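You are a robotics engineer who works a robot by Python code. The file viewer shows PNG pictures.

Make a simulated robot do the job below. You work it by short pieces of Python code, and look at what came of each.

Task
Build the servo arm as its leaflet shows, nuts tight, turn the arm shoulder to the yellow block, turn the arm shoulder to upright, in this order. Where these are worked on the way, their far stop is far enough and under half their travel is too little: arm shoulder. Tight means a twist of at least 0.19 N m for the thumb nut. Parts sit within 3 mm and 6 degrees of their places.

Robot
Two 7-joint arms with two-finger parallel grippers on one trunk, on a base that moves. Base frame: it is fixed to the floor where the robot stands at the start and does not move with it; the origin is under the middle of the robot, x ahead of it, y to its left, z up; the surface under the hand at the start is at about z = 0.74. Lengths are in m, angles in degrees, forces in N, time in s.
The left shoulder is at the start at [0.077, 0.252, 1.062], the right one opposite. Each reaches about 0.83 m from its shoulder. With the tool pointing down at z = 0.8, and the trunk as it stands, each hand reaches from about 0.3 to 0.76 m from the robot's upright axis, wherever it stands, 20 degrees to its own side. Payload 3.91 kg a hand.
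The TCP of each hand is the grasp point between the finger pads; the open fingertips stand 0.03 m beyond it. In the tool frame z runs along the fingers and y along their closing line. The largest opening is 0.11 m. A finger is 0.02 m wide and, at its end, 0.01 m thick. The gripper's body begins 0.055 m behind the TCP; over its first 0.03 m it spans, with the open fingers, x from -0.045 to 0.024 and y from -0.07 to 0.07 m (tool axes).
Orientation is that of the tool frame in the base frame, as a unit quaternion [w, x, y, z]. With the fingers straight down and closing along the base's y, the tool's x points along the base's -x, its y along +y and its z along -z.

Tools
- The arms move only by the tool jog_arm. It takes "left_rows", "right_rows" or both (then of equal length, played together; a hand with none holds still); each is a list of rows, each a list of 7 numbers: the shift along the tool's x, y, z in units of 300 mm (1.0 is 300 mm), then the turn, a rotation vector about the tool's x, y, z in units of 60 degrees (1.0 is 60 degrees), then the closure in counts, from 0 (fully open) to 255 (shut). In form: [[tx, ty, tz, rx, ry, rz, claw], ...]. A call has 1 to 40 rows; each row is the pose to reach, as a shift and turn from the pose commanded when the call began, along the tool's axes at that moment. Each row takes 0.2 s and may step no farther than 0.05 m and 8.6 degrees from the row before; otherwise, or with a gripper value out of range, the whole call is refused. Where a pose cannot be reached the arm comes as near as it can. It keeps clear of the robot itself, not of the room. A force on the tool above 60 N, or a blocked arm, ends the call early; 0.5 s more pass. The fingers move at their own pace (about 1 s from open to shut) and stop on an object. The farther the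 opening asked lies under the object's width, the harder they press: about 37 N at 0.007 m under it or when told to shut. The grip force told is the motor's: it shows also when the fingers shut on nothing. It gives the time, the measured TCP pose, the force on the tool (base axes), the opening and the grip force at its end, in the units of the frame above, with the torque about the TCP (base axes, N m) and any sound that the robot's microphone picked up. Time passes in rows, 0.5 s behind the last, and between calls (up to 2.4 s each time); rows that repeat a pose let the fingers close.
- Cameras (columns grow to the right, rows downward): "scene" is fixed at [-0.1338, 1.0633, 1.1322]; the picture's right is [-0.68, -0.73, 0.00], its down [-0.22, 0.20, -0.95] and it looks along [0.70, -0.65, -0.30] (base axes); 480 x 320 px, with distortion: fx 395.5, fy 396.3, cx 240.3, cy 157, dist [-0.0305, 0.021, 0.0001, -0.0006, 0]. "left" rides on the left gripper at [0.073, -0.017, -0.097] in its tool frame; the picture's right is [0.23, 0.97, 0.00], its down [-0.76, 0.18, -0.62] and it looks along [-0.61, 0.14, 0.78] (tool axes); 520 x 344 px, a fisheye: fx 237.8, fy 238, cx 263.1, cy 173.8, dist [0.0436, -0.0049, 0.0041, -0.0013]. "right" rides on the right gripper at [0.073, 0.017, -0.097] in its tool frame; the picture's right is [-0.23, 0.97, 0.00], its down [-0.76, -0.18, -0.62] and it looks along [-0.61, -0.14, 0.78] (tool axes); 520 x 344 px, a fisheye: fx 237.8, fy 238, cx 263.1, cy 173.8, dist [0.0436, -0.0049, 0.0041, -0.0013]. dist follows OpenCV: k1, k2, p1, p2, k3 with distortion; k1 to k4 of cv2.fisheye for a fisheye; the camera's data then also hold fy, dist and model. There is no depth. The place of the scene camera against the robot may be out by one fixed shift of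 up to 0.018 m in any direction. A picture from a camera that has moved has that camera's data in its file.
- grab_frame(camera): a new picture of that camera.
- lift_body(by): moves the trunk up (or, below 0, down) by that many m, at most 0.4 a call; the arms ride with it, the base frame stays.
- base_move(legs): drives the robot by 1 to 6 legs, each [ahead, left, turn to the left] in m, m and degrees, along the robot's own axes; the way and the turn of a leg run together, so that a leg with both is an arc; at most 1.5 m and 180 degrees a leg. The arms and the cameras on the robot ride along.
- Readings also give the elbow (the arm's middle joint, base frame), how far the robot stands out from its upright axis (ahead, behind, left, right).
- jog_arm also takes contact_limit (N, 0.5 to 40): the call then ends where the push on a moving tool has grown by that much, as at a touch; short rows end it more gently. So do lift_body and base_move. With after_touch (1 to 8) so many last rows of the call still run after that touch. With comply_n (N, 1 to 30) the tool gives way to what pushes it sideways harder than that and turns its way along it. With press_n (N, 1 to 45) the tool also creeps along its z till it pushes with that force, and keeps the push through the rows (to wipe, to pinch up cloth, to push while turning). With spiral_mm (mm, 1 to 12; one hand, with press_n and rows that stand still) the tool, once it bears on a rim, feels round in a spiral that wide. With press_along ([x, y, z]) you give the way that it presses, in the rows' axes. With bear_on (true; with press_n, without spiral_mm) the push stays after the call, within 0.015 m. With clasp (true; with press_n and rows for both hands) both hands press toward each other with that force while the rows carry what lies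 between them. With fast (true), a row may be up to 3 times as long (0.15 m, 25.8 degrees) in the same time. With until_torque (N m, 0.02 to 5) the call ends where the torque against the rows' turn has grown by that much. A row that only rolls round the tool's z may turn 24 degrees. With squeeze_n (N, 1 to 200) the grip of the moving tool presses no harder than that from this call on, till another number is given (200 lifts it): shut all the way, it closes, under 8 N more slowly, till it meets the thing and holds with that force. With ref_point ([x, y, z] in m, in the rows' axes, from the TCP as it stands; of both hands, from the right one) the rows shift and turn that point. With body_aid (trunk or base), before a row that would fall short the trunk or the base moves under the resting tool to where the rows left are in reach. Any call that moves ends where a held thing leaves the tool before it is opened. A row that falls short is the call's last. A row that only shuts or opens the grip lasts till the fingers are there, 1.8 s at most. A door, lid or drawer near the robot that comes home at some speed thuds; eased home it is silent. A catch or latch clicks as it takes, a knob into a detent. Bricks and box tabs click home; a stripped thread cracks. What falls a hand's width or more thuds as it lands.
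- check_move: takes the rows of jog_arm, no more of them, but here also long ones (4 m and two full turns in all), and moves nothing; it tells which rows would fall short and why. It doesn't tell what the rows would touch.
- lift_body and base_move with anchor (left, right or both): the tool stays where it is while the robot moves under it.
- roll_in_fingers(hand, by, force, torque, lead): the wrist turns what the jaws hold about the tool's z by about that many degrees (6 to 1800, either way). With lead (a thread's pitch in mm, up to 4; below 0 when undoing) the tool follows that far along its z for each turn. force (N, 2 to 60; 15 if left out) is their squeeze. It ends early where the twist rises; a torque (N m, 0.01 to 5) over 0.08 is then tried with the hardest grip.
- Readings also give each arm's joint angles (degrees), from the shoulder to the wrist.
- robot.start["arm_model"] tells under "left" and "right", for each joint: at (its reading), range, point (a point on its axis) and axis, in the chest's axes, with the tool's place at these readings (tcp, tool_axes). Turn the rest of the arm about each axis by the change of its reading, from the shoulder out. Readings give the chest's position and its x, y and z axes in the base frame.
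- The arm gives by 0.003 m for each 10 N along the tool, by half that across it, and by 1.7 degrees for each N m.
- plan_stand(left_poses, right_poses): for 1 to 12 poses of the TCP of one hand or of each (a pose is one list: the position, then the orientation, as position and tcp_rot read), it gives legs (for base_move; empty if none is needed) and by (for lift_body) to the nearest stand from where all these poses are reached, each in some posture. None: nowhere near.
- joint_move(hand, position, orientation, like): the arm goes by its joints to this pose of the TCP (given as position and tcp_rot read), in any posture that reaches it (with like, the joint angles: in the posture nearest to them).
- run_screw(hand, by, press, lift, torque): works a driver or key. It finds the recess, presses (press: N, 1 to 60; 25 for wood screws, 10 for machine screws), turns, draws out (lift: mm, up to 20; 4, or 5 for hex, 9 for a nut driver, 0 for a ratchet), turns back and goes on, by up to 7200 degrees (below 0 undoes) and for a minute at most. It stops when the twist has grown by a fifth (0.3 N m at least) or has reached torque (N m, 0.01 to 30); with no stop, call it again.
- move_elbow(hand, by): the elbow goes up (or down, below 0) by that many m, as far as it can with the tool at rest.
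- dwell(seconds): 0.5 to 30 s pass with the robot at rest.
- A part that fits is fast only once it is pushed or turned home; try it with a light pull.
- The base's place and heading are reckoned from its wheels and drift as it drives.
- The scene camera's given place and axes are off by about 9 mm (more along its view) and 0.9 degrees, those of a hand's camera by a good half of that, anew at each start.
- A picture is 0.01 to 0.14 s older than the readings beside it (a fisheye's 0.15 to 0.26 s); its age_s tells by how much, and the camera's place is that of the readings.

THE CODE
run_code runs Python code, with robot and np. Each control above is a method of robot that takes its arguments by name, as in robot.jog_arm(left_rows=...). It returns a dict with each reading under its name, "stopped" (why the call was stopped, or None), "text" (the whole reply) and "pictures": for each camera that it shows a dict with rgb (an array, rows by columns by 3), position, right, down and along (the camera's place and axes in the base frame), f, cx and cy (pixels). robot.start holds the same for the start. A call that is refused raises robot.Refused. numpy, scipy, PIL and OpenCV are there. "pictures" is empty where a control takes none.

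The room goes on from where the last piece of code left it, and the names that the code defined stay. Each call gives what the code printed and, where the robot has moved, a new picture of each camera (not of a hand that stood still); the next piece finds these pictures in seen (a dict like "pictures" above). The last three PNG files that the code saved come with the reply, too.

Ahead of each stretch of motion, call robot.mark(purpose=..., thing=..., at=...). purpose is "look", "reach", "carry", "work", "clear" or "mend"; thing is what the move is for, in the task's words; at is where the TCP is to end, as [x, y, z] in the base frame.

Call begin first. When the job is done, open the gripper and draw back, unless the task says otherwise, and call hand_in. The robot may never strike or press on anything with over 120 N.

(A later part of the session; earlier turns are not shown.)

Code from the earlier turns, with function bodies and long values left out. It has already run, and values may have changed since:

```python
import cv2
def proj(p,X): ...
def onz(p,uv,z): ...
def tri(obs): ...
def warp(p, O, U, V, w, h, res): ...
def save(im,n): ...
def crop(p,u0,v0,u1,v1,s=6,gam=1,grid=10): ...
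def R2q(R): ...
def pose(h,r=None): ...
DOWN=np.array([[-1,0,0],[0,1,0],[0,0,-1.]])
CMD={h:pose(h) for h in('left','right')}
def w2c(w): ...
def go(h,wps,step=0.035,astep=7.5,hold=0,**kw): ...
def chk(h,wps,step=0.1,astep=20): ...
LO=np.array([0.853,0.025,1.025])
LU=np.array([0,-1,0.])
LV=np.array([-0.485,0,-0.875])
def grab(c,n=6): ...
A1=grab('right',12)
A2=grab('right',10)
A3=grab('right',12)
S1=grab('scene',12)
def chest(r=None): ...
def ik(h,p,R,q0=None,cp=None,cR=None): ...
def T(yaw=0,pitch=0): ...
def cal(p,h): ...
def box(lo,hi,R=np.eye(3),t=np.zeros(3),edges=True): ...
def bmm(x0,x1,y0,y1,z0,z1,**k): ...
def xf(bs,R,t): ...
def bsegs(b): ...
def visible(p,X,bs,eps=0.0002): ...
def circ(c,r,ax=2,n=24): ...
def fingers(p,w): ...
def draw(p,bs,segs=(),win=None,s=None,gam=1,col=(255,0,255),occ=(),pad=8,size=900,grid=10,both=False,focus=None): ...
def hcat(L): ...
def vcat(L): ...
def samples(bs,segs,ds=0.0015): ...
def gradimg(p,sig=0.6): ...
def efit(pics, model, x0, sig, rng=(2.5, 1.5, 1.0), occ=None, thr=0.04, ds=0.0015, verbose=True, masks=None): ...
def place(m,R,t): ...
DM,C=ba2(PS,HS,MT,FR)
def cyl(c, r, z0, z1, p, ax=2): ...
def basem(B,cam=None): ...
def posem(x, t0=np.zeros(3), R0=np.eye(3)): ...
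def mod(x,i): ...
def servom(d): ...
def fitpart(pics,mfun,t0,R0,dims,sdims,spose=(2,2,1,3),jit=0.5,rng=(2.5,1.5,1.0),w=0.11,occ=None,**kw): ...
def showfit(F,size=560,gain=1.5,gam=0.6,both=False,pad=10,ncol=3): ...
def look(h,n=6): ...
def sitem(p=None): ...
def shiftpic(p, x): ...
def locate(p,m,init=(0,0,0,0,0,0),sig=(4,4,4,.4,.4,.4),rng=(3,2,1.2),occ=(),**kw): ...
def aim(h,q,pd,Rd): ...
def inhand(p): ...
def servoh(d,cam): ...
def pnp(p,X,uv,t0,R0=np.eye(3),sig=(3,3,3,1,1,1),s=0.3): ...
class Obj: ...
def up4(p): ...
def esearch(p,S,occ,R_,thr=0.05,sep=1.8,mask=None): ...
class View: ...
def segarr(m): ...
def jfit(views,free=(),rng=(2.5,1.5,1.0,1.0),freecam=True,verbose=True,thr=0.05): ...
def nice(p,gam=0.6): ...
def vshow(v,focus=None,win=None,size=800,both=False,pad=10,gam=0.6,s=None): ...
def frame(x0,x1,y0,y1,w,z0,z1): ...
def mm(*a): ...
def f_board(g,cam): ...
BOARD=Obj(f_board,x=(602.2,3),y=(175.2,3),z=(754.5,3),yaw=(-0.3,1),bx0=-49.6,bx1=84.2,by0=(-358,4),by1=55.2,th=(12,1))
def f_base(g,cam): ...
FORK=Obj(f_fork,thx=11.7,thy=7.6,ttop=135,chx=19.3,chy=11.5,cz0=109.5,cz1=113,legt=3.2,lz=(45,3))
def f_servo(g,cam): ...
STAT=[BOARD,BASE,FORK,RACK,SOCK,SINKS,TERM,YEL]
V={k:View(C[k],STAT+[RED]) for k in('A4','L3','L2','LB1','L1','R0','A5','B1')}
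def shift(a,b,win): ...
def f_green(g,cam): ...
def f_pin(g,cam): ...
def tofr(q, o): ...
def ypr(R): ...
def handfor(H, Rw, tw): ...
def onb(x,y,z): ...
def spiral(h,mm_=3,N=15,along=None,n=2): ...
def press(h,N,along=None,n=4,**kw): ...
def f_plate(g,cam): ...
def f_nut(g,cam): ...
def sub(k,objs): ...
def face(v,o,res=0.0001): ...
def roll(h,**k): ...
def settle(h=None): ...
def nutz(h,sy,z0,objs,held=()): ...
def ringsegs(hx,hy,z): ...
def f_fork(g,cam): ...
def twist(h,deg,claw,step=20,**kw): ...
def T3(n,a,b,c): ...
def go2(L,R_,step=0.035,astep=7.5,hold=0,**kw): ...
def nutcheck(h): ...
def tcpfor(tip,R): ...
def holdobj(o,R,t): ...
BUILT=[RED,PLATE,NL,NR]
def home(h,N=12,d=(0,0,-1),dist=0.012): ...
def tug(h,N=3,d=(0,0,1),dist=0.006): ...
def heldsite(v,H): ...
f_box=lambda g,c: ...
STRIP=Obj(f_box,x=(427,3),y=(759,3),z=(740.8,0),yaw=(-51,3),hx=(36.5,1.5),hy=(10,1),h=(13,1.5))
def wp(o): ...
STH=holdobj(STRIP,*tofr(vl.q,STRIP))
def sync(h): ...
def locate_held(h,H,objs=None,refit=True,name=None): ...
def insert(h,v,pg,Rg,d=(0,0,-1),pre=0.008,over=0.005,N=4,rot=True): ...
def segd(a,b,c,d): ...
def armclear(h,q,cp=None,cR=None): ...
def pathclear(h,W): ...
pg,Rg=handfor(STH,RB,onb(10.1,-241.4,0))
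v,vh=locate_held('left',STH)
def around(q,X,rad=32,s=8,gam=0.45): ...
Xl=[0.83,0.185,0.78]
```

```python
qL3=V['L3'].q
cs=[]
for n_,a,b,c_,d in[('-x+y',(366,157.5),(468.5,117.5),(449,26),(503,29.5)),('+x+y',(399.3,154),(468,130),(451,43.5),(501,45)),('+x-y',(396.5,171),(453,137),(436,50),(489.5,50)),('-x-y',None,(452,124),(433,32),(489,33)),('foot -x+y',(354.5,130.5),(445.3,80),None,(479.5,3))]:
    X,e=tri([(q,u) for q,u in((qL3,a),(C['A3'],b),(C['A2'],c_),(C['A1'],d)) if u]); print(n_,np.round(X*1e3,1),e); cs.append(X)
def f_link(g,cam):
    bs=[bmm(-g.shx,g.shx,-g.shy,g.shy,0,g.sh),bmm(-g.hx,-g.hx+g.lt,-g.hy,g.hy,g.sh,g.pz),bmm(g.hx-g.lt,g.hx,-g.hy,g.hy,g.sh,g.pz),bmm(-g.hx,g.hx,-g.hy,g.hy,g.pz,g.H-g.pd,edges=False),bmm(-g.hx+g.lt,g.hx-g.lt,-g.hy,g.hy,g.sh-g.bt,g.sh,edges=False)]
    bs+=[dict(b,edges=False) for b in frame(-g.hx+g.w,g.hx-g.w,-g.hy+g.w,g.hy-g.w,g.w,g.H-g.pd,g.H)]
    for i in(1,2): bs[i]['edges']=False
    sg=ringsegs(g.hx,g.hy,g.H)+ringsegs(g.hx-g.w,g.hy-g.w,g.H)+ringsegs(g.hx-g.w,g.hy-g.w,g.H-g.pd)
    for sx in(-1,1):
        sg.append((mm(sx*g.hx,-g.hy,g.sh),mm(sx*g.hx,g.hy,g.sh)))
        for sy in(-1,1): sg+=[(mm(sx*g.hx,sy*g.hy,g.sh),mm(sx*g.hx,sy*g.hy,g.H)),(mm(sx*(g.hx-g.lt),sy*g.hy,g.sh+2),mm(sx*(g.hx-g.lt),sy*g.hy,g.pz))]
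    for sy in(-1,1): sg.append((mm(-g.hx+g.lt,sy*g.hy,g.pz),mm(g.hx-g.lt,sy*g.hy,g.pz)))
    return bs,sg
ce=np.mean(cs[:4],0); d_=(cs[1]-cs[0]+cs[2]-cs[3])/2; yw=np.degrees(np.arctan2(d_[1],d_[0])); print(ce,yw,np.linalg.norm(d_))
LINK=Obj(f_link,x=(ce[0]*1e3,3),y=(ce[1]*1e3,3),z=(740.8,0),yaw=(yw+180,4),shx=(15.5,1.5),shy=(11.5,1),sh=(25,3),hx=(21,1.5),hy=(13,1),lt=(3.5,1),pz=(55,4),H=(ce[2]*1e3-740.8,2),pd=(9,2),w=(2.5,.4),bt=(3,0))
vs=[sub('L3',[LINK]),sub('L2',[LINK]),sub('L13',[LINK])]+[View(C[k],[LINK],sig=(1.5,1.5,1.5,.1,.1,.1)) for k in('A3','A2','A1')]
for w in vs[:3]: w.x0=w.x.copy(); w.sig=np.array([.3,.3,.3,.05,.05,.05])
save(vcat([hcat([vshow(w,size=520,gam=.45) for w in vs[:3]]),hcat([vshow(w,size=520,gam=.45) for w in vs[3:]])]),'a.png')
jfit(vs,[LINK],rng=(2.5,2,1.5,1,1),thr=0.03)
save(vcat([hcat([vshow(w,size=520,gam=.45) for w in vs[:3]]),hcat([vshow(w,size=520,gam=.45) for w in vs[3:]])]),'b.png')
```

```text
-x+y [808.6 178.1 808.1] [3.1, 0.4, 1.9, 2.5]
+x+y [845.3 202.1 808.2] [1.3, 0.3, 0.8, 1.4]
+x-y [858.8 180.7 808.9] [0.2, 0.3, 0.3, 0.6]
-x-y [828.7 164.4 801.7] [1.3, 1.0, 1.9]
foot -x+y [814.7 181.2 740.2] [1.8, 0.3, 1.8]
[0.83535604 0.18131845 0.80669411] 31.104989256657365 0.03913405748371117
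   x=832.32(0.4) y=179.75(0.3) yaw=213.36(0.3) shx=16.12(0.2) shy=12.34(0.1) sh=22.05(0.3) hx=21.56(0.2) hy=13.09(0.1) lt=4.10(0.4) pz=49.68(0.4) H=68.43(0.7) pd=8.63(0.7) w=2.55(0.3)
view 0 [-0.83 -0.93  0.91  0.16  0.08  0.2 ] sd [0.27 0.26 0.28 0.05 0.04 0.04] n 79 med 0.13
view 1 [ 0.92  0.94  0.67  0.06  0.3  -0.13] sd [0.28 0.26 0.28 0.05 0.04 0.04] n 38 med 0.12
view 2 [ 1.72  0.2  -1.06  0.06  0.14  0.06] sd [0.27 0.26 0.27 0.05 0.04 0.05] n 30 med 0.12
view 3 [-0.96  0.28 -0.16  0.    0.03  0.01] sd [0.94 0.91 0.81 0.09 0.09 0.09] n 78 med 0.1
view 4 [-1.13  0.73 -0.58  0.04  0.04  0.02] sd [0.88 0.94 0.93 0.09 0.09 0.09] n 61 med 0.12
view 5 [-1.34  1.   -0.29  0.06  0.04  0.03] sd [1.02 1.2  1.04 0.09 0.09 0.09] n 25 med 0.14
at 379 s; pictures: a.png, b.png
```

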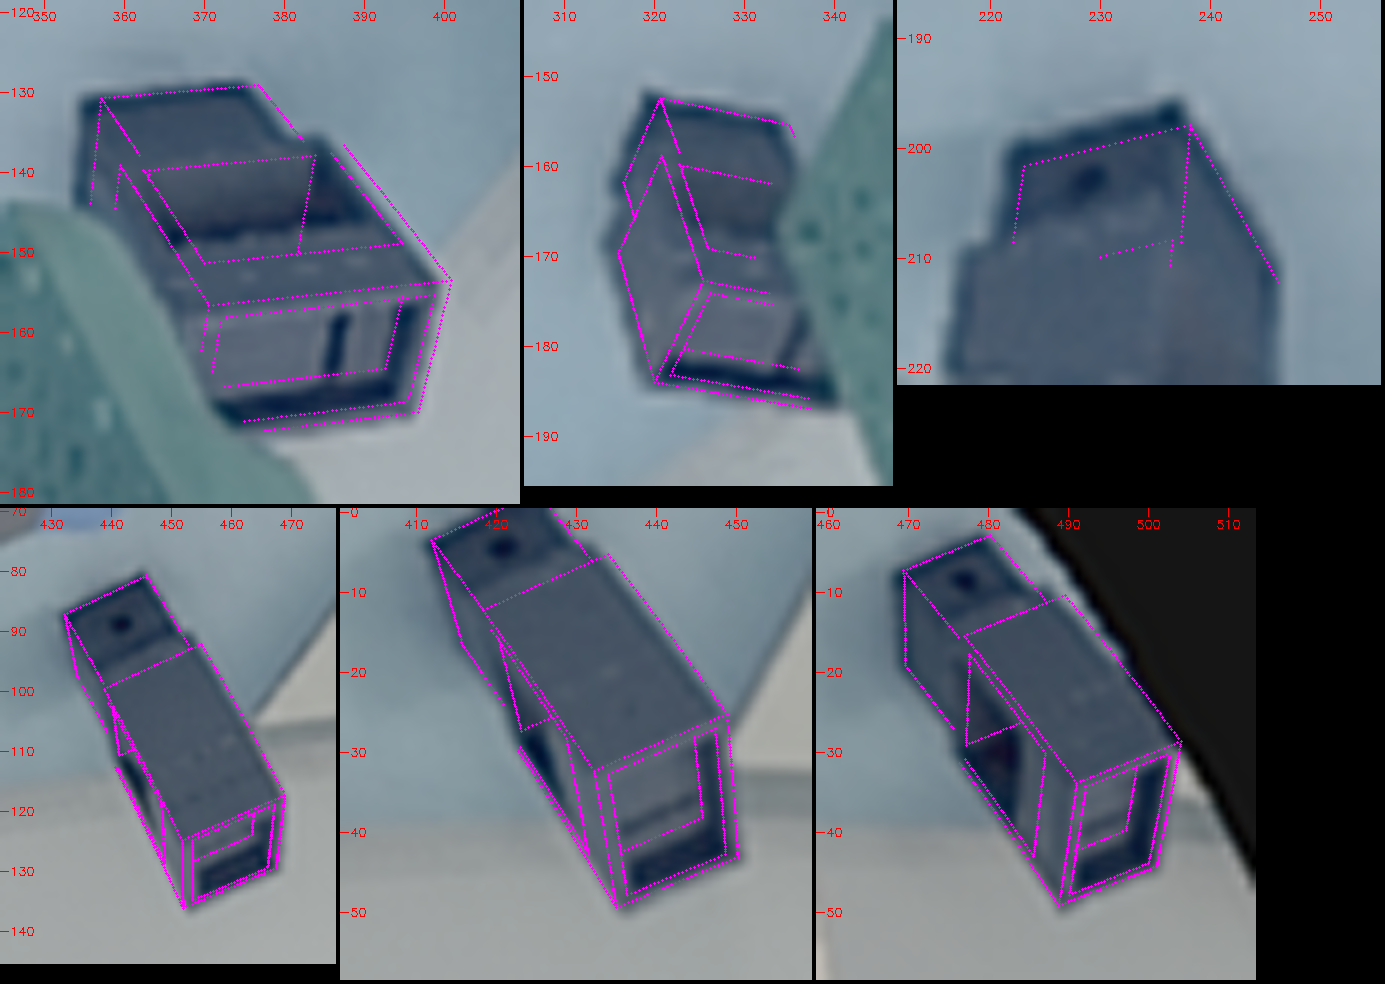

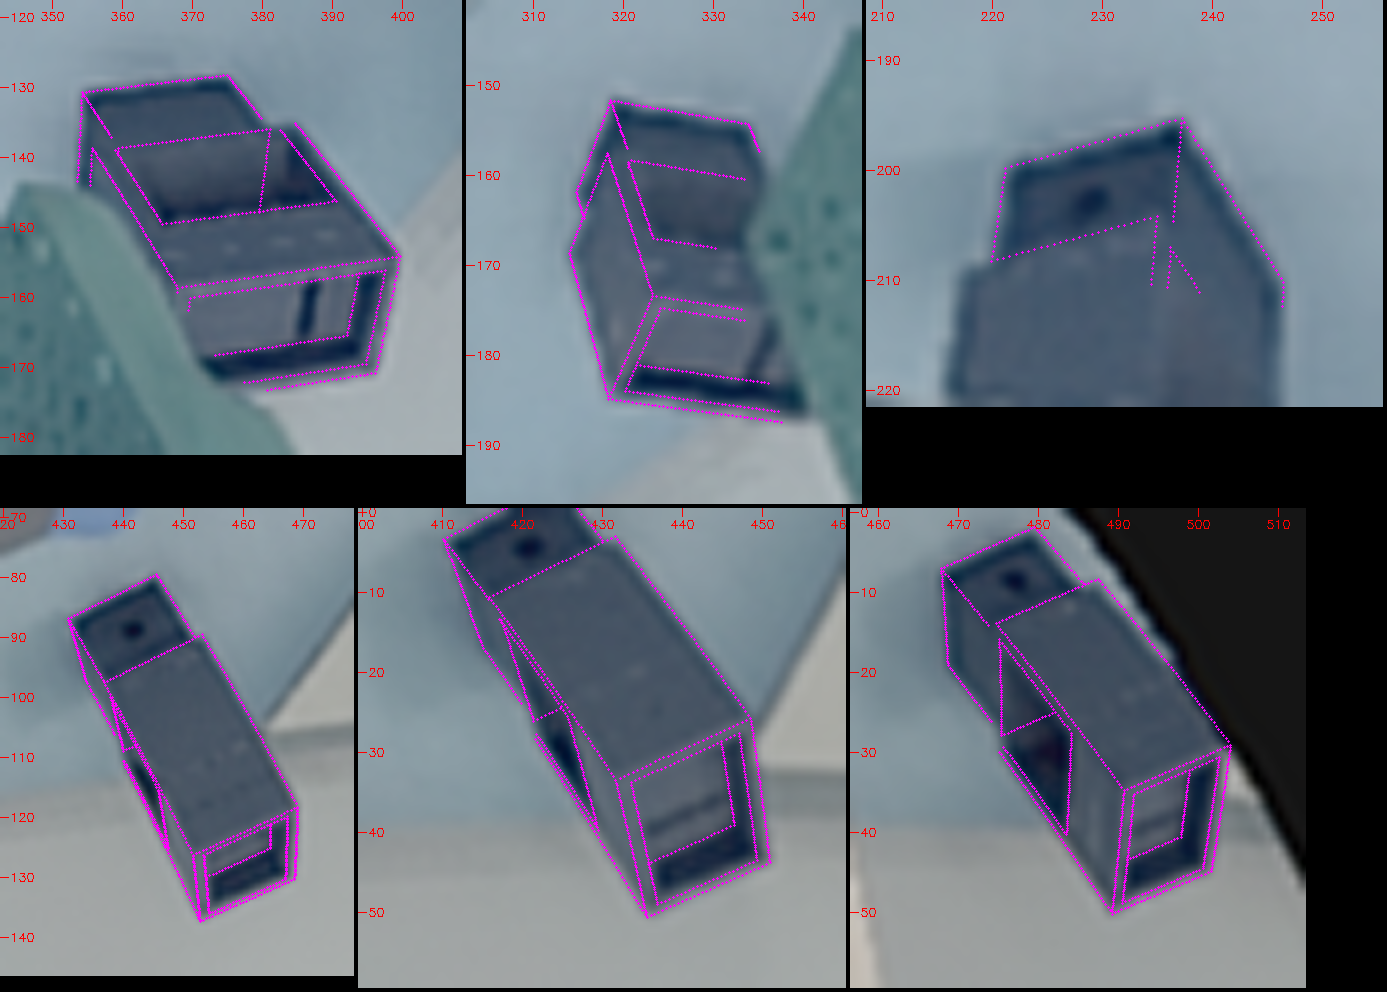

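```python
Rw,tw=LINK.pose()
for q,uv in((qL3,(387,161.5)),(V['L2'].q,(335.3,179)),(vs[4].q,(440.5,38))):
    print(np.round((onz(q,uv,tw[2]+(LINK.v['H']-LINK.v['pd'])*1e-3)[0]-tw)@Rw*1e3,1))
PP=lambda L:[list(map(float,p))+list(map(float,R2q(R))) for p,R in L]
g=[0.8323,0.1798,0.822]
print(robot.plan_stand(left_poses=PP([(g,T(33.4)),([0.8323,0.1798,0.88],T(33.4)),([0.601,0.175,0.95],T(180))]))['text'])
cp,cR=chest(); print(cp)
for dx in(0,0.03,0.05,0.07):
    for pit in (0,8):
        print(dx,pit,ik('left',g,T(33.4,pit),q0=[115,5,-88,40,85,-88,70],cp=cp+[dx,0,0],cR=cR),ik('left',g,T(-146.6,-pit),q0=[115,5,-88,40,85,-88,-100],cp=cp+[dx,0,0],cR=cR),ik('left',[0.601,0.175,0.95],T(0,-pit),q0=[125,20,-88,90,85,-98,70],cp=cp+[dx,0,0],cR=cR))
```

```text
[-10.2   2.6  59.8]
[-8.9  1.4 59.8]
[-9.8 -1.2 59.8]
legs: [[0.15, -0.075, 0.0]]
by: 0.0
[0.1694 0.0902 1.0721]
0 0 (array([116.,  -9., -66.,  11.,  64., -85.,  53.]), 17.7) (array([ 116.,   -9.,  -71.,   11.,   69.,  -84., -127.]), 17.7) (array([126.,  26., -82., 101.,  96., -99.,  76.]), 0.0)
0 8 (array([117., -11., -80.,  11.,  71., -81.,  55.]), 5.1) (array([ 117.,  -11.,  -80.,   11.,   71.,  -81., -125.]), 5.1) (array([ 125.,   24.,  -81.,   95.,  102., -102.,   73.]), 0.0)
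0.03 0 (array([117.,  -3., -87.,  24.,  85., -87.,  61.]), 0.0) (array([ 117.,   -3.,  -87.,   25.,   85.,  -87., -119.]), 0.0) (array([127.,  28., -81., 108.,  97., -99.,  81.]), 0.0)
0.03 8 (array([117.,   3., -90.,  41.,  80., -83.,  72.]), 0.0) (array([ 118.,    3.,  -91.,   41.,   80.,  -83., -108.]), 0.0) (array([ 126.,   26.,  -81.,  102.,  103., -101.,   78.]), 0.0)
0.05 0 (array([117.,   5., -87.,  42.,  85., -87.,  71.]), 0.0) (array([ 117.,    5.,  -88.,   42.,   85.,  -87., -109.]), 0.0) (array([127.,  28., -81., 112.,  98., -99.,  85.]), 0.0)
0.05 8 (array([117.,   8., -90.,  52.,  79., -85.,  78.]), 0.0) (array([ 117.,    8.,  -91.,   52.,   79.,  -84., -102.]), 0.0) (array([ 126.,   27.,  -81.,  106.,  104., -101.,   81.]), 0.0)
0.07 0 (array([116.,  10., -87.,  53.,  84., -88.,  77.]), 0.0) (array([ 116.,   10.,  -88.,   53.,   85.,  -88., -103.]), 0.0) (array([127.,  29., -81., 116.,  99., -98.,  88.]), 0.0)
0.07 8 (array([117.,  11., -90.,  61.,  78., -85.,  83.]), 0.0) (array([117.,  12., -91.,  61.,  79., -85., -97.]), 0.0) (array([ 126.,   28.,  -81.,  111.,  105., -100.,   85.]), 0.0)
at 379 s; pictures: scene
```

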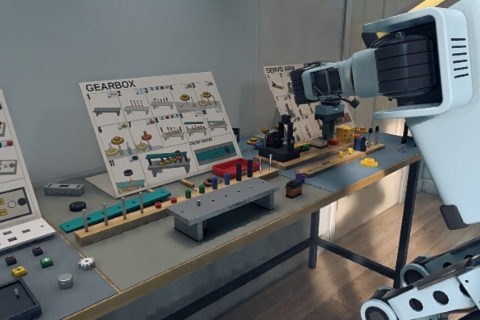

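```python
print('gearbox leaflet corner',onz(V['L13'].q,(326.5,134),0.742),onz(V['L3'].q,(311,36),0.742),'edge up',tri([(V['L3'].q,(480,128)),(V['L2'].q,(425,215))]) if 0 else '')
Rk=T(33.4,17); tip=np.array([0.8323,0.1798,0.7408+0.0684-0.0145]); gk=tcpfor(tip,Rk); print(gk)
Rk2=T(-180,17); gk2=tcpfor(onb(0,0,113+68.4-14.5),Rk2); print(gk2)
pc=CMD['left'][0].copy()
W=[(pc+[0,0,0.03],None,None),(pc+[0.005,0.01,0.09],T(2,2),w2c(0.035)),([0.68,0.07,0.93],T(15,10),w2c(0.045)),(gk+[-0.04,-0.02,0.075],T(30,16),None),(gk+[0,0,0.035],Rk,None)]
W2=[(gk,Rk,None),(gk+[0,0,0.02],Rk,None),(gk+[-0.03,-0.015,0.11],Rk,None),([0.73,0.14,0.975],T(0,17),None),([0.67,0.15,1.0],T(-80,17),None),(gk2+[0.01,0,0.055],T(-160,17),None),(gk2+[0,0,0.03],Rk2,None),(gk2,Rk2,None)]
pathclear('left',W+W2); chk('left',W+W2,0.06,15)
```

```text
gearbox leaflet corner [[0.69485914 0.2645968  0.742     ]] [[0.69386429 0.2648299  0.742     ]] edge up 
[0.82527033 0.17516478 0.82224158]
[0.60958306 0.17469379 0.9498092 ]
[ 0.61  -0.066  0.819] [112. -16. -85.  57.  77. -92.  73.] 0.0 [0.09  0.082] [0.494 0.221 1.009]
[ 0.615 -0.056  0.879] [117. -14. -81.  62.  79. -96.  77.] 0.0 [0.11 0.11] [0.502 0.232 1.037]
[0.68 0.07 0.93] [ 122.    4.  -79.   76.   77. -100.   84.] 0.0 [0.174 0.143] [0.521 0.335 1.066]
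[0.785 0.155 0.897] [121.   6. -83.  56.  69. -92.  79.] 0.0 [0.177 0.131] [0.521 0.347 1.058]
[0.825 0.175 0.857] [118.  -0. -85.  38.  67. -85.  72.] 0.0 [0.142 0.102] [0.519 0.312 1.039]
[0.825 0.175 0.822] [115.  -1. -86.  37.  66. -82.  72.] 0.0 [0.127 0.076] [0.517 0.306 1.022]
[0.825 0.175 0.842] [117.  -0. -85.  38.  67. -84.  72.] 0.0 [0.138 0.094] [0.519 0.312 1.034]
[0.795 0.16  0.932] [124.   4. -82.  51.  70. -94.  79.] 0.0 [0.182 0.153] [0.521 0.335 1.076]
[0.73  0.14  0.975] [126.  14. -79.  78.  76. -95.  62.] 0.0 [0.231 0.185] [0.516 0.393 1.089]
[0.67 0.15 1.  ] [121.  23. -67.  87.  92. -96. -16.] 0.0 [0.261 0.214] [0.505 0.446 1.066]
[0.62  0.175 1.005] [ 122.   20.  -67.   82.  105. -114.  -91.] 0.0 [0.25  0.214] [0.509 0.429 1.072]
[0.61  0.175 0.98 ] [ 122.   20.  -73.   84.  105. -114. -110.] 0.0 [0.247 0.191] [0.51  0.428 1.069]
[0.61  0.175 0.95 ] [ 120.   20.  -74.   85.  103. -111. -111.] 0.0 [0.241 0.172] [0.51  0.428 1.057]
every row is in reach
at 379 s; pictures: scene
```

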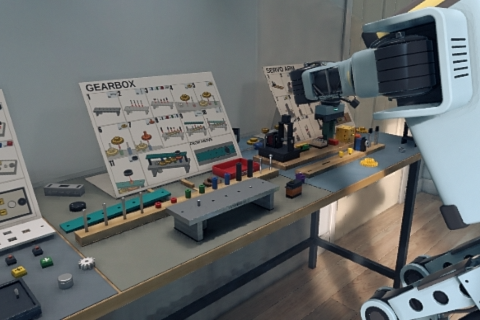

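```python
import inspect
print(LO,LU,LV)
for i,p in enumerate([A1,A2,A3]):
    print(np.round(p['position'],3))
im=warp(A1,LO,LU,LV,0.33,0.30,0.0003); save(im,'a.png')
im=warp(A2,LO,LU,LV,0.33,0.30,0.0003); save(im,'b.png')
im=warp(A3,LO,LU,LV,0.33,0.30,0.0003); save(im,'c.png')
```

```text
[0.853 0.025 1.025] [ 0. -1.  0.] [-0.485  0.    -0.875]
[ 0.618 -0.179  1.023]
[ 0.613 -0.052  1.016]
[ 0.577 -0.054  0.931]
at 379 s; pictures: a.png, b.png, c.png
```

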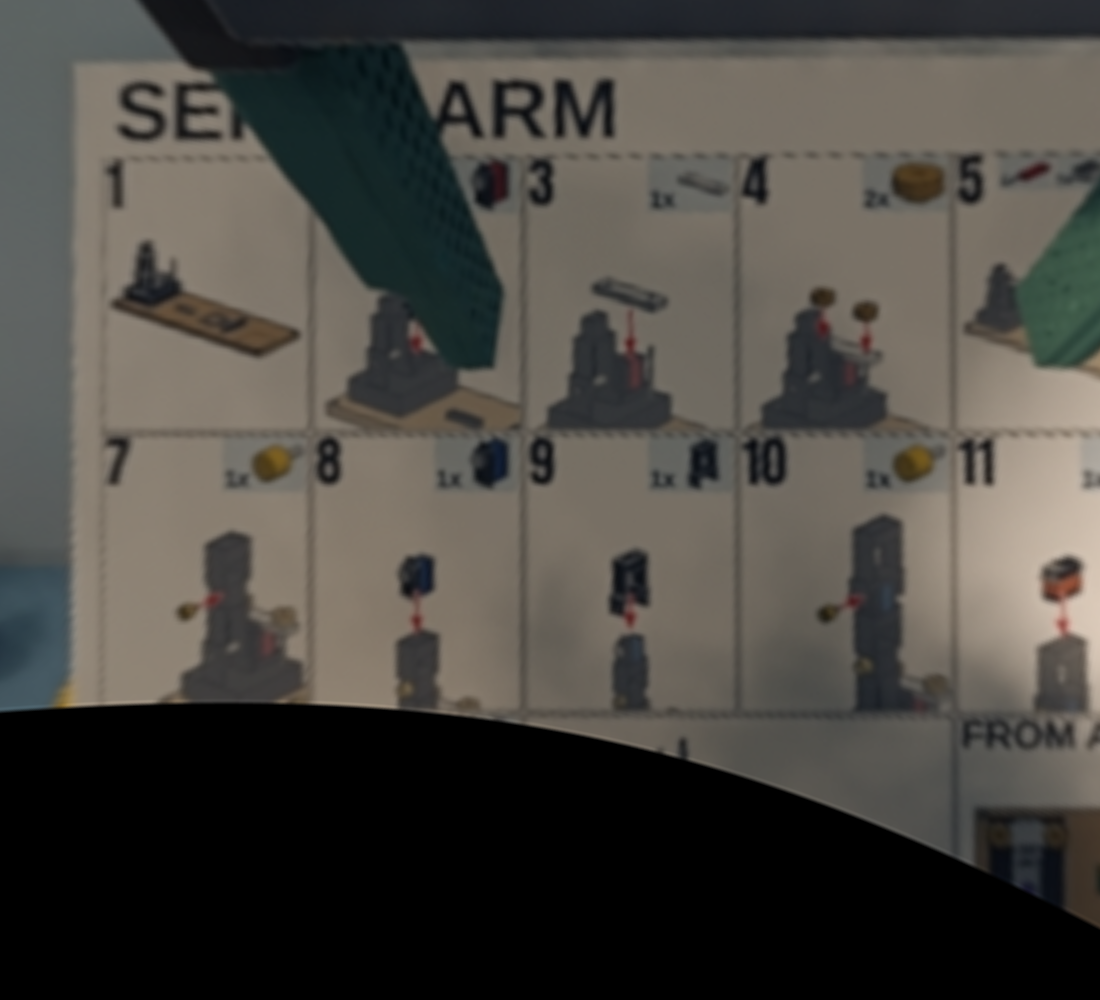

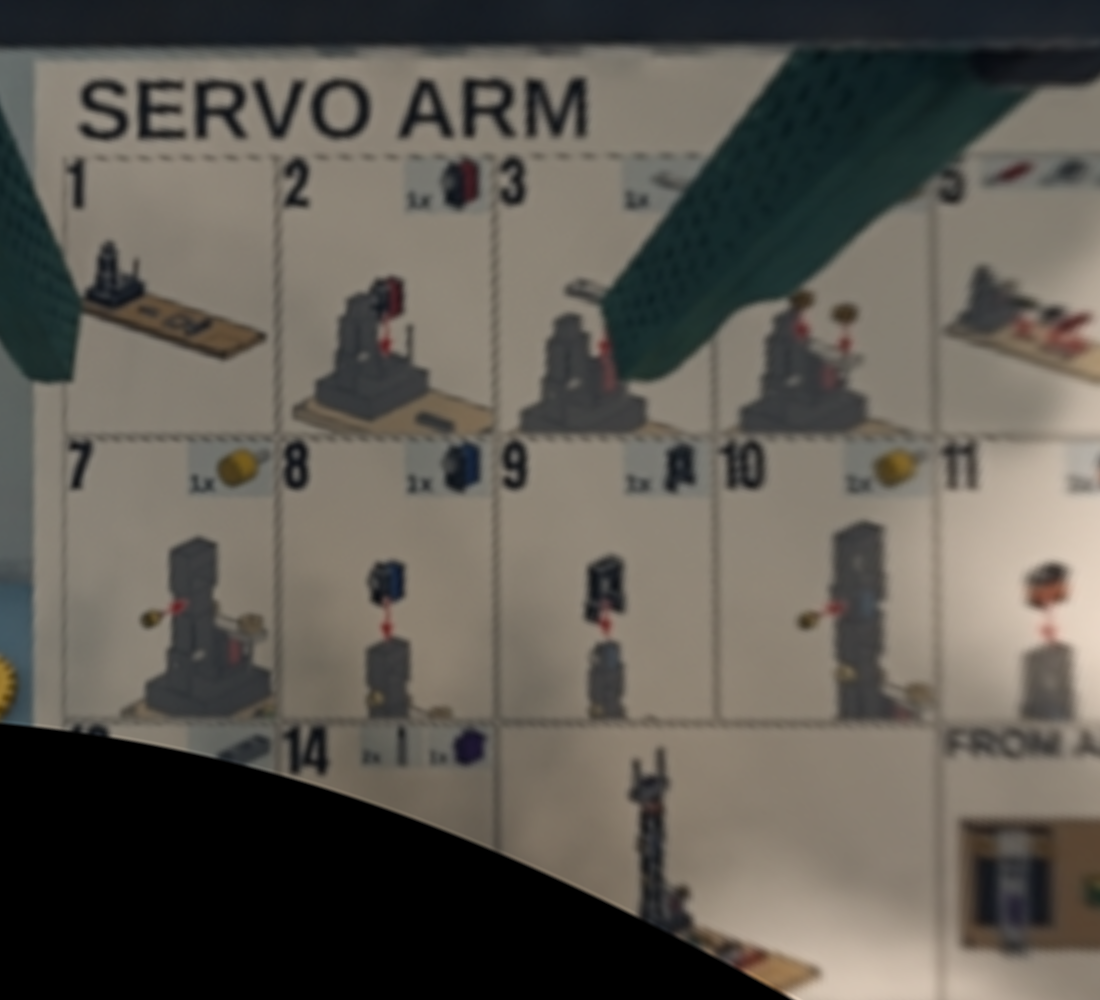

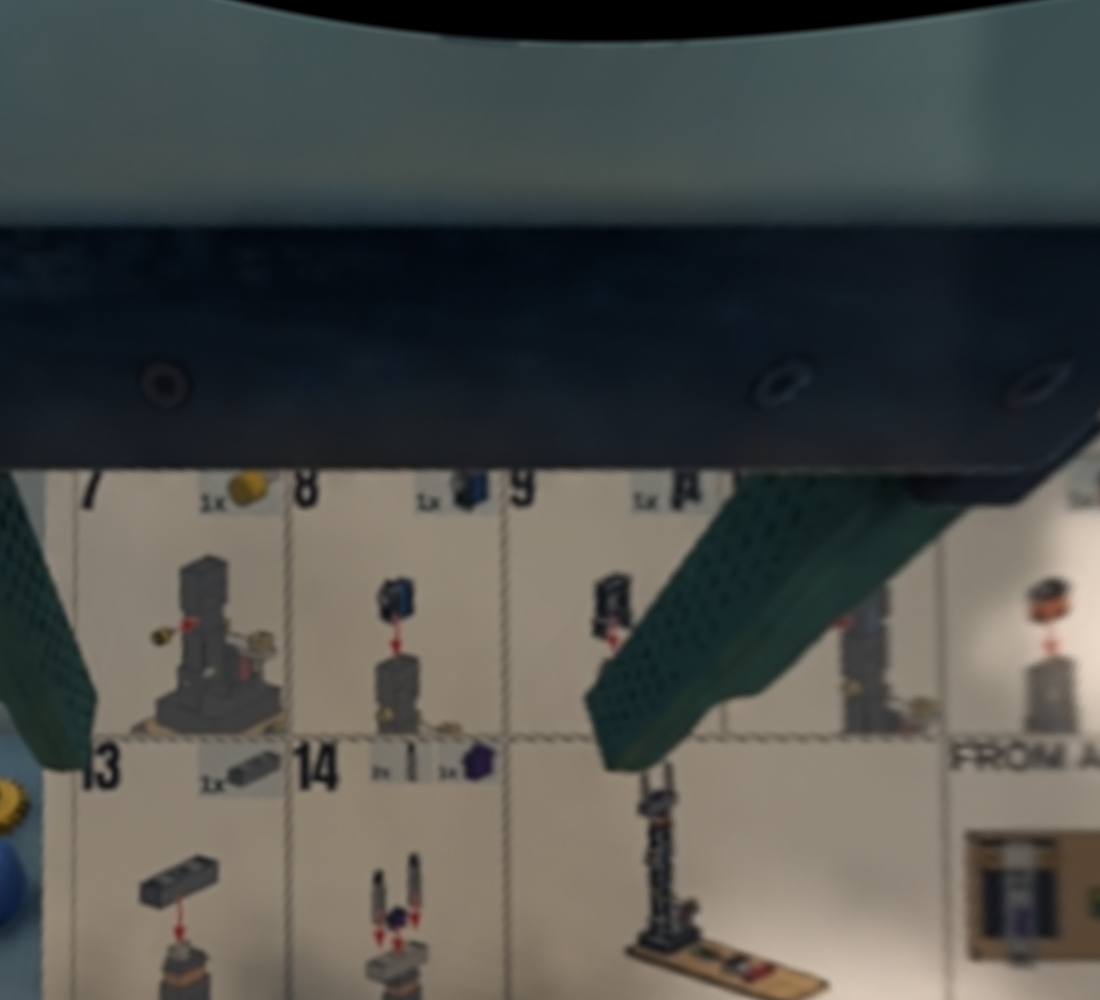

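```python
robot.mark(purpose='clear',thing='red cover',at=[0.615,-0.056,0.879])
r=go('left',[(CMD['left'][0],None,w2c(0.028))],hold=1)
robot.mark(purpose='reach',thing='upper arm link',at=[float(a) for a in gk])
r=go('left',W,hold=2)
p=look('left'); L22=p
save(cv2.resize(nice(p,0.6),None,fx=2,fy=2,interpolation=cv2.INTER_CUBIC) if isinstance(nice(p,0.6),np.ndarray) else cv2.resize(nice(p,0.6)['rgb'],None,fx=2,fy=2,interpolation=cv2.INTER_CUBIC),'a.png')
v=View(p,[LINK],sig=(1.2,1.2,1.2,.25,.25,.25)); save(vshow(v,focus=[LINK],both=True),'b.png')
```

```text
t 379.3 stopped: None | p [ 0.6112 -0.0672  0.7876] z [ 0.  0. -1.] y [0.002 1.    0.   ] F [0.5, 0.8, 0.7] M [-0.03, 0.02, 0.01] w 0.0278 gf 0.0 q [109.0, -16.9, -86.5, 55.0, 75.4, -88.8, 71.8]
   > left joints allow a turn about the tool's z of: [60.0, -100.0]
t 382.6 stopped: None | p [0.8238 0.175  0.8603] z [ 0.244  0.163 -0.956] y [-0.556  0.831 -0.   ] F [0.9, 0.5, -0.1] M [-0.01, 0.01, -0.02] w 0.0449 gf 0.1 q [117.1, -0.1, -81.7, 38.2, 64.2, -85.8, 72.1]
   > left joints allow a turn about the tool's z of: [240.0, -100.0]
at 383 s; pictures: scene, left, a.png, b.png
```

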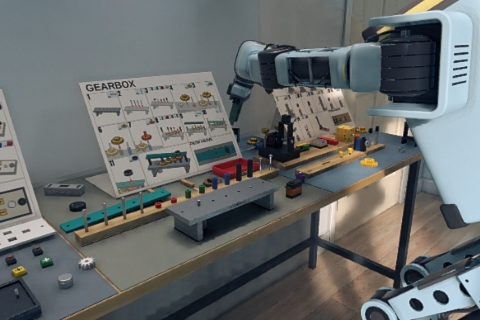

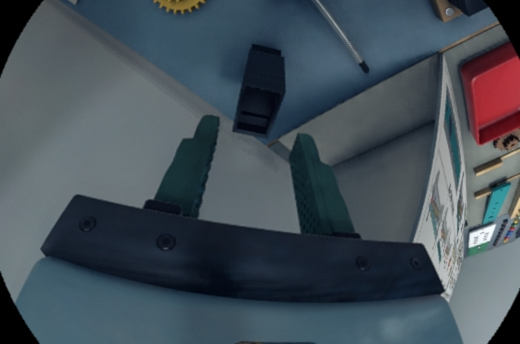

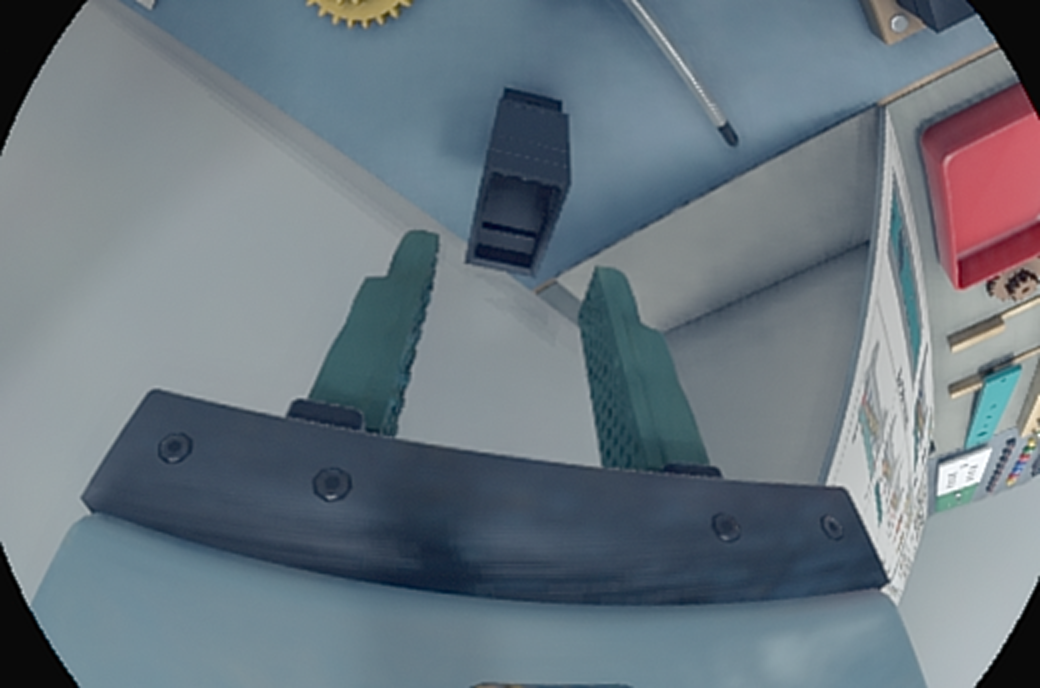

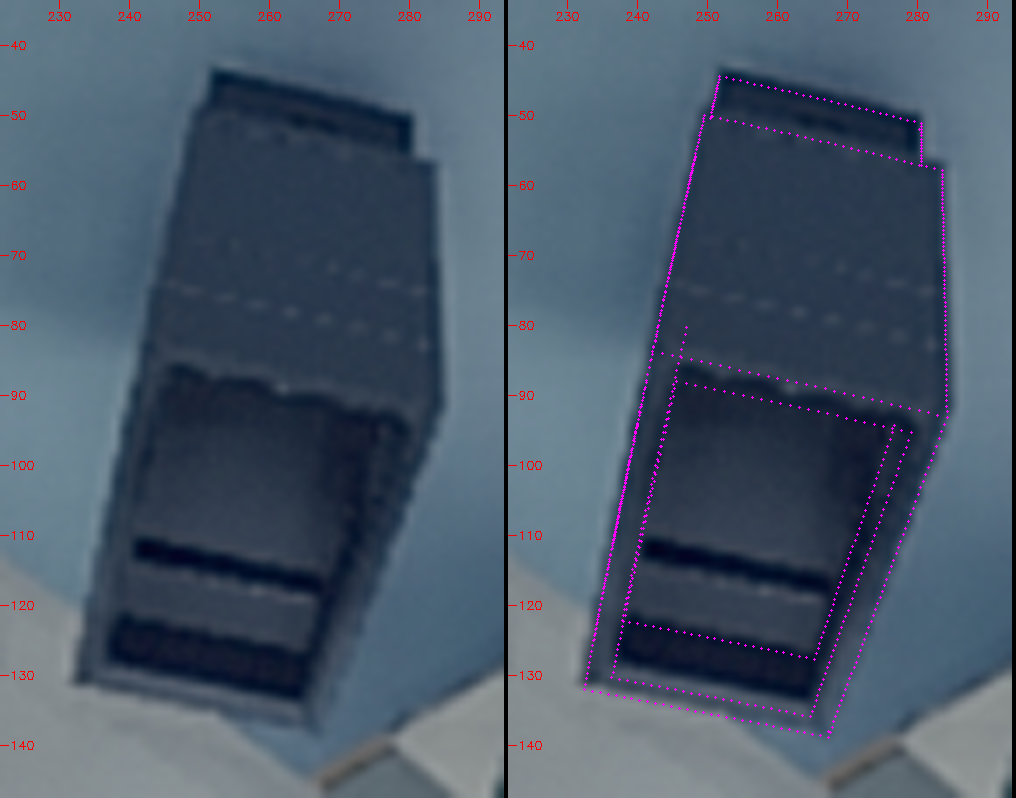

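```python
print([k for k,v_ in V.items() if LINK in v_.objs])
print(LINK.sd)
v=View(L22,[LINK],sig=(1.2,1.2,1.2,.25,.25,.25)); jfit([v],rng=(3,2,1,1)); V['L22']=v
print(v.q['tp'],pose('left')[0],ypr(v.q['tR']@DOWN),CMD['left'][0],gk)
save(vshow(v,focus=[LINK],both=True),'b.png')
print(tofr(dict(tp=gk,tR=Rk),LINK))
print([(np.round(w[0],3),None if w[1] is None else np.round(w[1][:,2],2),*w[2:]) for w in W2])
```

```text
[]
{'x': 3.0, 'y': 3.0, 'z': 0.0, 'yaw': 4.0, 'shx': 1.5, 'shy': 1.0, 'sh': 3.0, 'hx': 1.5, 'hy': 1.0, 'lt': 1.0, 'pz': 4.0, 'H': 2.0, 'pd': 2.0, 'w': 0.4, 'bt': 0.0}
view 0 [ 2.87  1.8  -1.12  0.3   0.34 -0.18] sd [0.34 0.35 0.26 0.11 0.11 0.11] n 324 med 0.24
[0.82618412 0.17780585 0.85801151] [0.8238 0.175  0.8603] [ 33.95 -16.6    0.04] [0.82527033 0.17516478 0.85724158] [0.82527033 0.17516478 0.82224158]
(array([[-0.95630456, -0.00060626,  0.2923717 ],
       [ 0.00063396, -0.9999998 ,  0.        ],
       [ 0.29237165,  0.00018535,  0.95630476]]), array([-0.01576566, -0.00005036, -0.08034274]))
[(array([0.825, 0.175, 0.822]), array([ 0.24,  0.16, -0.96]), None), (array([0.825, 0.175, 0.842]), array([ 0.24,  0.16, -0.96]), None), (array([0.795, 0.16 , 0.932]), array([ 0.24,  0.16, -0.96]), None), (array([0.73 , 0.14 , 0.975]), array([ 0.29,  0.  , -0.96]), None), (array([0.67, 0.15, 1.  ]), array([ 0.05, -0.29, -0.96]), None), (array([0.62 , 0.175, 1.005]), array([-0.27, -0.1 , -0.96]), None), (array([0.61 , 0.175, 0.98 ]), array([-0.29, -0.  , -0.96]), None), (array([0.61 , 0.175, 0.95 ]), array([-0.29, -0.  , -0.96]), None)]
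at 383 s; pictures: b.png
```

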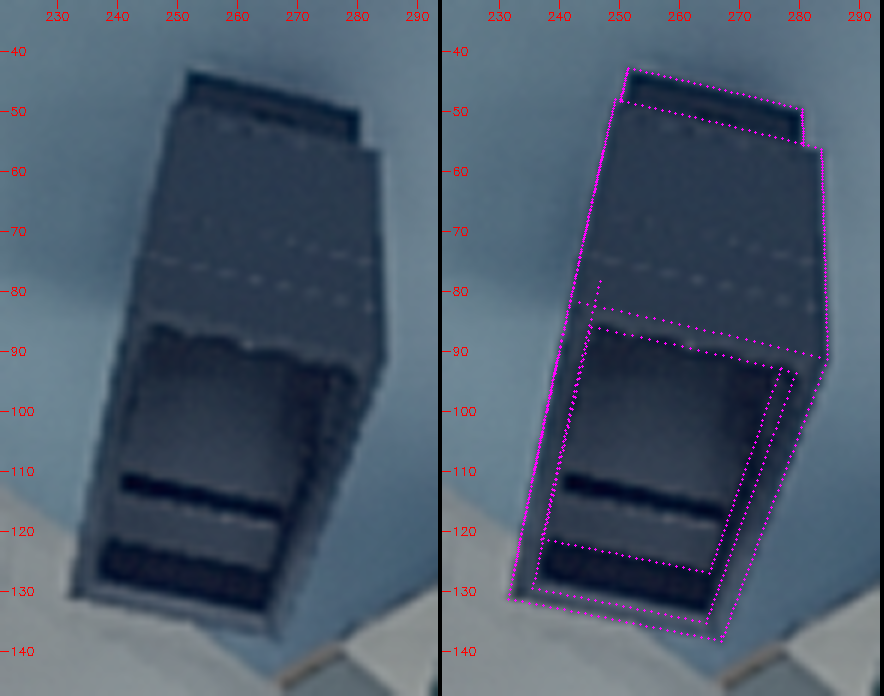

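```python
pc,Rc=aim('left',v.q,gk,Rk)
r=go('left',[(pc+[0,0,0.012],Rc,None,0.02),(pc,Rc,w2c(0.036),0.012)],hold=1)
r=go('left',[(pc,Rc,255)],squeeze_n=12)
r=go('left',[(pc,Rc,255)],squeeze_n=35,hold=1)
p=look('left'); L23=p
R_,t_=tofr(dict(tp=gk,tR=Rk),LINK); HK=holdobj(LINK,R_,t_)
for k in('x','z'): HK.sd[k]=2
vh=View(inhand(p),[HK]); jfit([vh],[HK],freecam=False,rng=(3,2,1,1)); save(vshow(vh,focus=[HK],both=True),'b.png')
```

```text
t 384.2 stopped: None | p [0.8235 0.1734 0.8229] z [ 0.253  0.168 -0.953] y [-0.546  0.838  0.003] F [0.3, 0.8, 0.3] M [0.0, -0.03, 0.03] w 0.0358 gf 0.0 q [115.5, -0.5, -86.0, 37.8, 65.6, -81.8, 73.1]
   > left joints allow a turn about the tool's z of: [240.0, -100.0]
t 385.2 stopped: None | p [0.8235 0.1734 0.8231] z [ 0.252  0.17  -0.953] y [-0.548  0.837  0.004] F [0.1, 0.2, 0.3] M [0.01, 0.01, 0.0] w 0.0264 gf 11.1 q [115.5, -0.5, -86.0, 37.8, 65.6, -81.8, 73.1]
   > left joints allow a turn about the tool's z of: [240.0, -100.0]
t 385.7 stopped: None | p [0.8235 0.1734 0.8231] z [ 0.252  0.17  -0.953] y [-0.548  0.837  0.004] F [0.2, 0.2, 0.1] M [0.01, 0.03, 0.01] w 0.0258 gf 36.2 q [115.5, -0.5, -86.0, 37.8, 65.6, -81.8, 73.1]
   > left joints allow a turn about the tool's z of: [240.0, -100.0]
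   x=-16.29(0.1) y=-0.05(0.1) z=-80.63(0.2) yaw=180.30(0.2) pitch=-17.09(0.1) roll=-0.32(0.1)
view 0 [ 0. -0.  0. -0. -0. -0.] sd [0. 0. 0. 0. 0. 0.] n 298 med 0.25
at 386 s; pictures: scene, left, b.png
```

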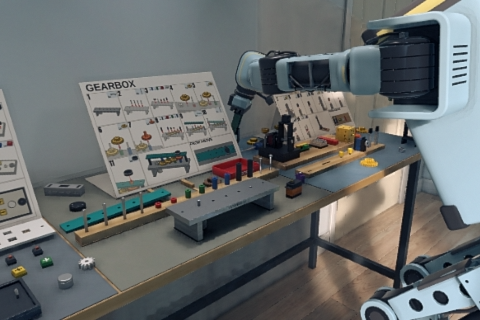

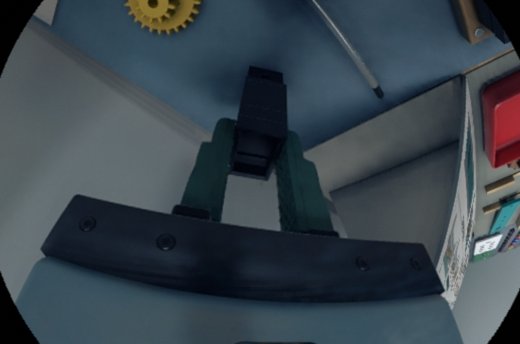

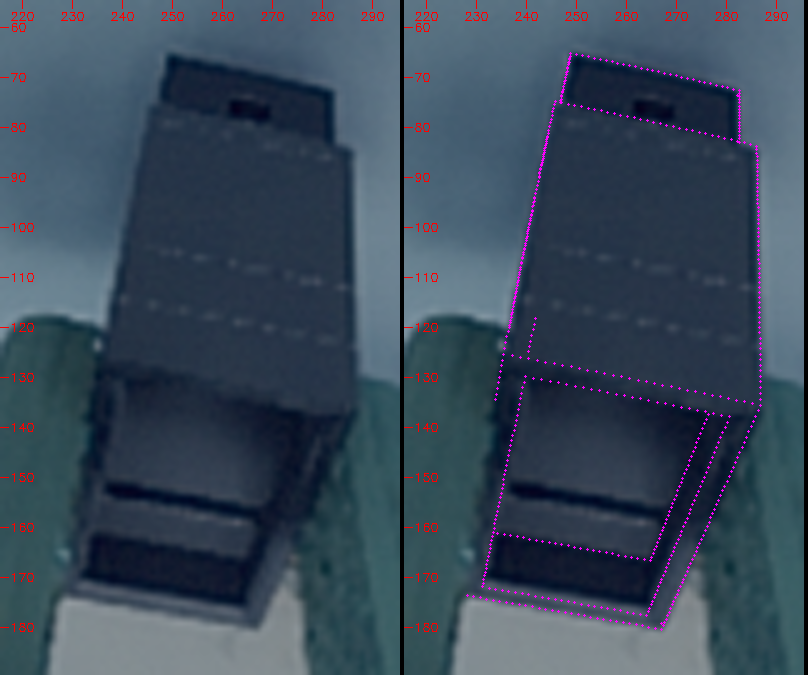

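```python
robot.mark(purpose='carry',thing='upper arm link',at=[float(a) for a in gk2])
pc,Rc=CMD['left']
r=go('left',[(pc+[0,0,0.02],Rc,None,0.015)]+W2[2:-1],hold=2)
v,vh=locate_held('left',HK,objs=STAT+BUILT,name='L24'); heldsite(v,HK)
save(vshow(v,focus=[HK,FORK],both=True,pad=25),'b.png'); save(vshow(v,win=(100,0,420,220)),'a.png')
```

```text
t 393.2 stopped: None | p [0.6092 0.1729 0.9797] z [-0.285  0.004 -0.959] y [ 0.001 -1.    -0.004] F [0.1, -0.7, 0.1] M [0.02, -0.02, -0.02] w 0.0258 gf 36.5 q [132.0, 21.3, -87.4, 84.4, 113.9, -104.1, -113.1]
   > left joints allow a turn about the tool's z of: [60.0, -310.0]
   x=-16.66(0.1) y=-0.24(0.1) z=-80.61(0.2) yaw=179.95(0.2) pitch=-17.49(0.1) roll=-0.10(0.2)
view 0 [ 0.  0.  0.  0. -0.  0.] sd [0. 0. 0. 0. 0. 0.] n 290 med 0.24
view 0 [ 0.54 -0.9   1.23  0.02 -0.17 -0.08] sd [0.2  0.16 0.21 0.02 0.05 0.03] n 1118 med 0.24
held part in site [ -0.3  -0.9 143.5] [ 0.21 -0.95 -0.02]
at 393 s; pictures: scene, left, b.png, a.png
```

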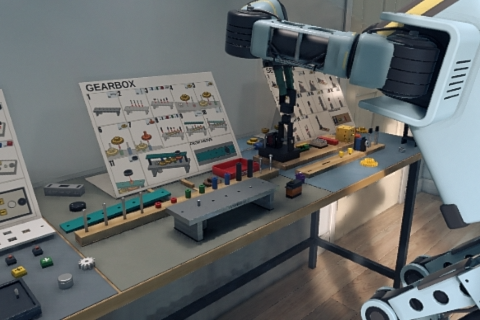

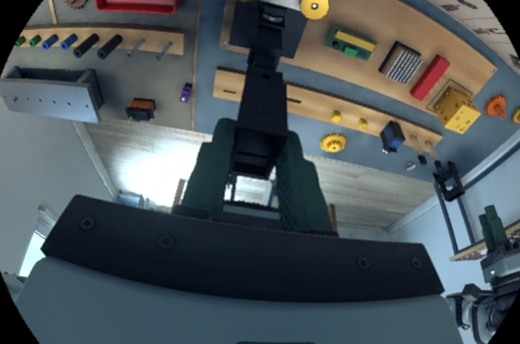

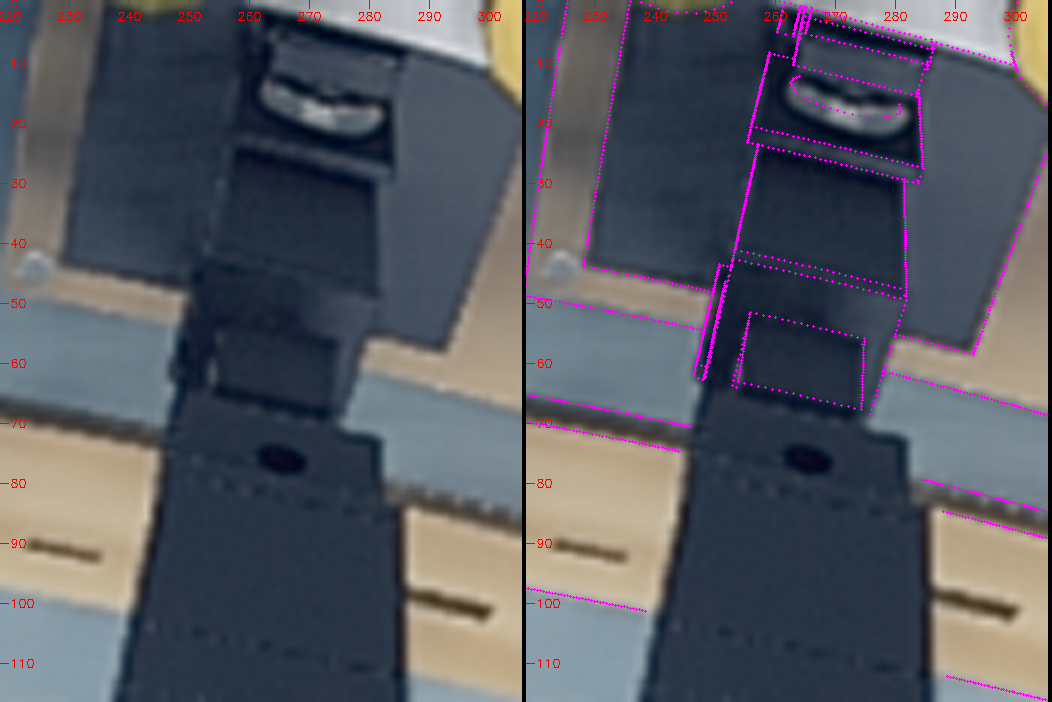

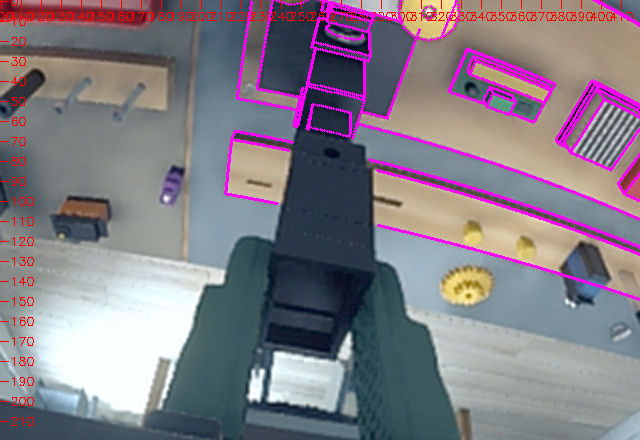

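```python
p=look('left',16)
def stretch(q,win,s=10,lo=1,hi=99):
    u0,v0,u1,v1=win; im=q['rgb'][v0:v1,u0:u1].astype(float)
    g=im.mean(2); a,b=np.percentile(g,[lo,hi]); im=np.clip((im-a)/(b-a),0,1)*255
    qq=dict(q); full=np.zeros(q['rgb'].shape,np.uint8); full[v0:v1,u0:u1]=im; qq['rgb']=full
    return crop(qq,u0,v0,u1,v1,s)
save(stretch(p,(245,40,290,90),16,1,75),'a.png')
pr=look('right',12); print(proj(pr,np.array([[0.585,0.175,0.91]])))
ps=grab('scene',12); u=proj(ps,np.array([[0.585,0.175,0.91]]))[0].astype(int); print(u)
save(stretch(ps,(u[0]-25,u[1]-35,u[0]+25,u[1]+35),10,1,70),'b.png')
save(nice(pr,0.6)['rgb'],'c.png')
Rh,th=HK.pose(); qh=inhand(p)
# hole on link face x=+shx
def rayplane(q,uv,R,t,ax,val):
    from scipy.optimize import least_squares
    def X(a):
        x=np.insert(a,ax,val); return x
    s=least_squares(lambda a:proj(q,(R@X(a)*1e-3+t)[None])[0]-np.array(uv),[0,10.]); return X(s.x)
for uv in[(265.3,76.2),(261.3,75.5),(269.5,77),(265.6,73.6),(265,78.6)]: print(rayplane(qh,uv,Rh,th,0,LINK.v['shx']))
```

```text
[[ 592.32468179 -157.44110546]]
[294 113]
[16.12327026 -0.15160468 10.55926046]
[16.12327026  2.62110867 10.79841096]
[16.12327026 -3.08361369 10.36670855]
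[16.12327026 -0.18722104  7.15135281]
[16.12327026 -0.10380954 13.61371864]
at 393 s; pictures: a.png, b.png, c.png
```

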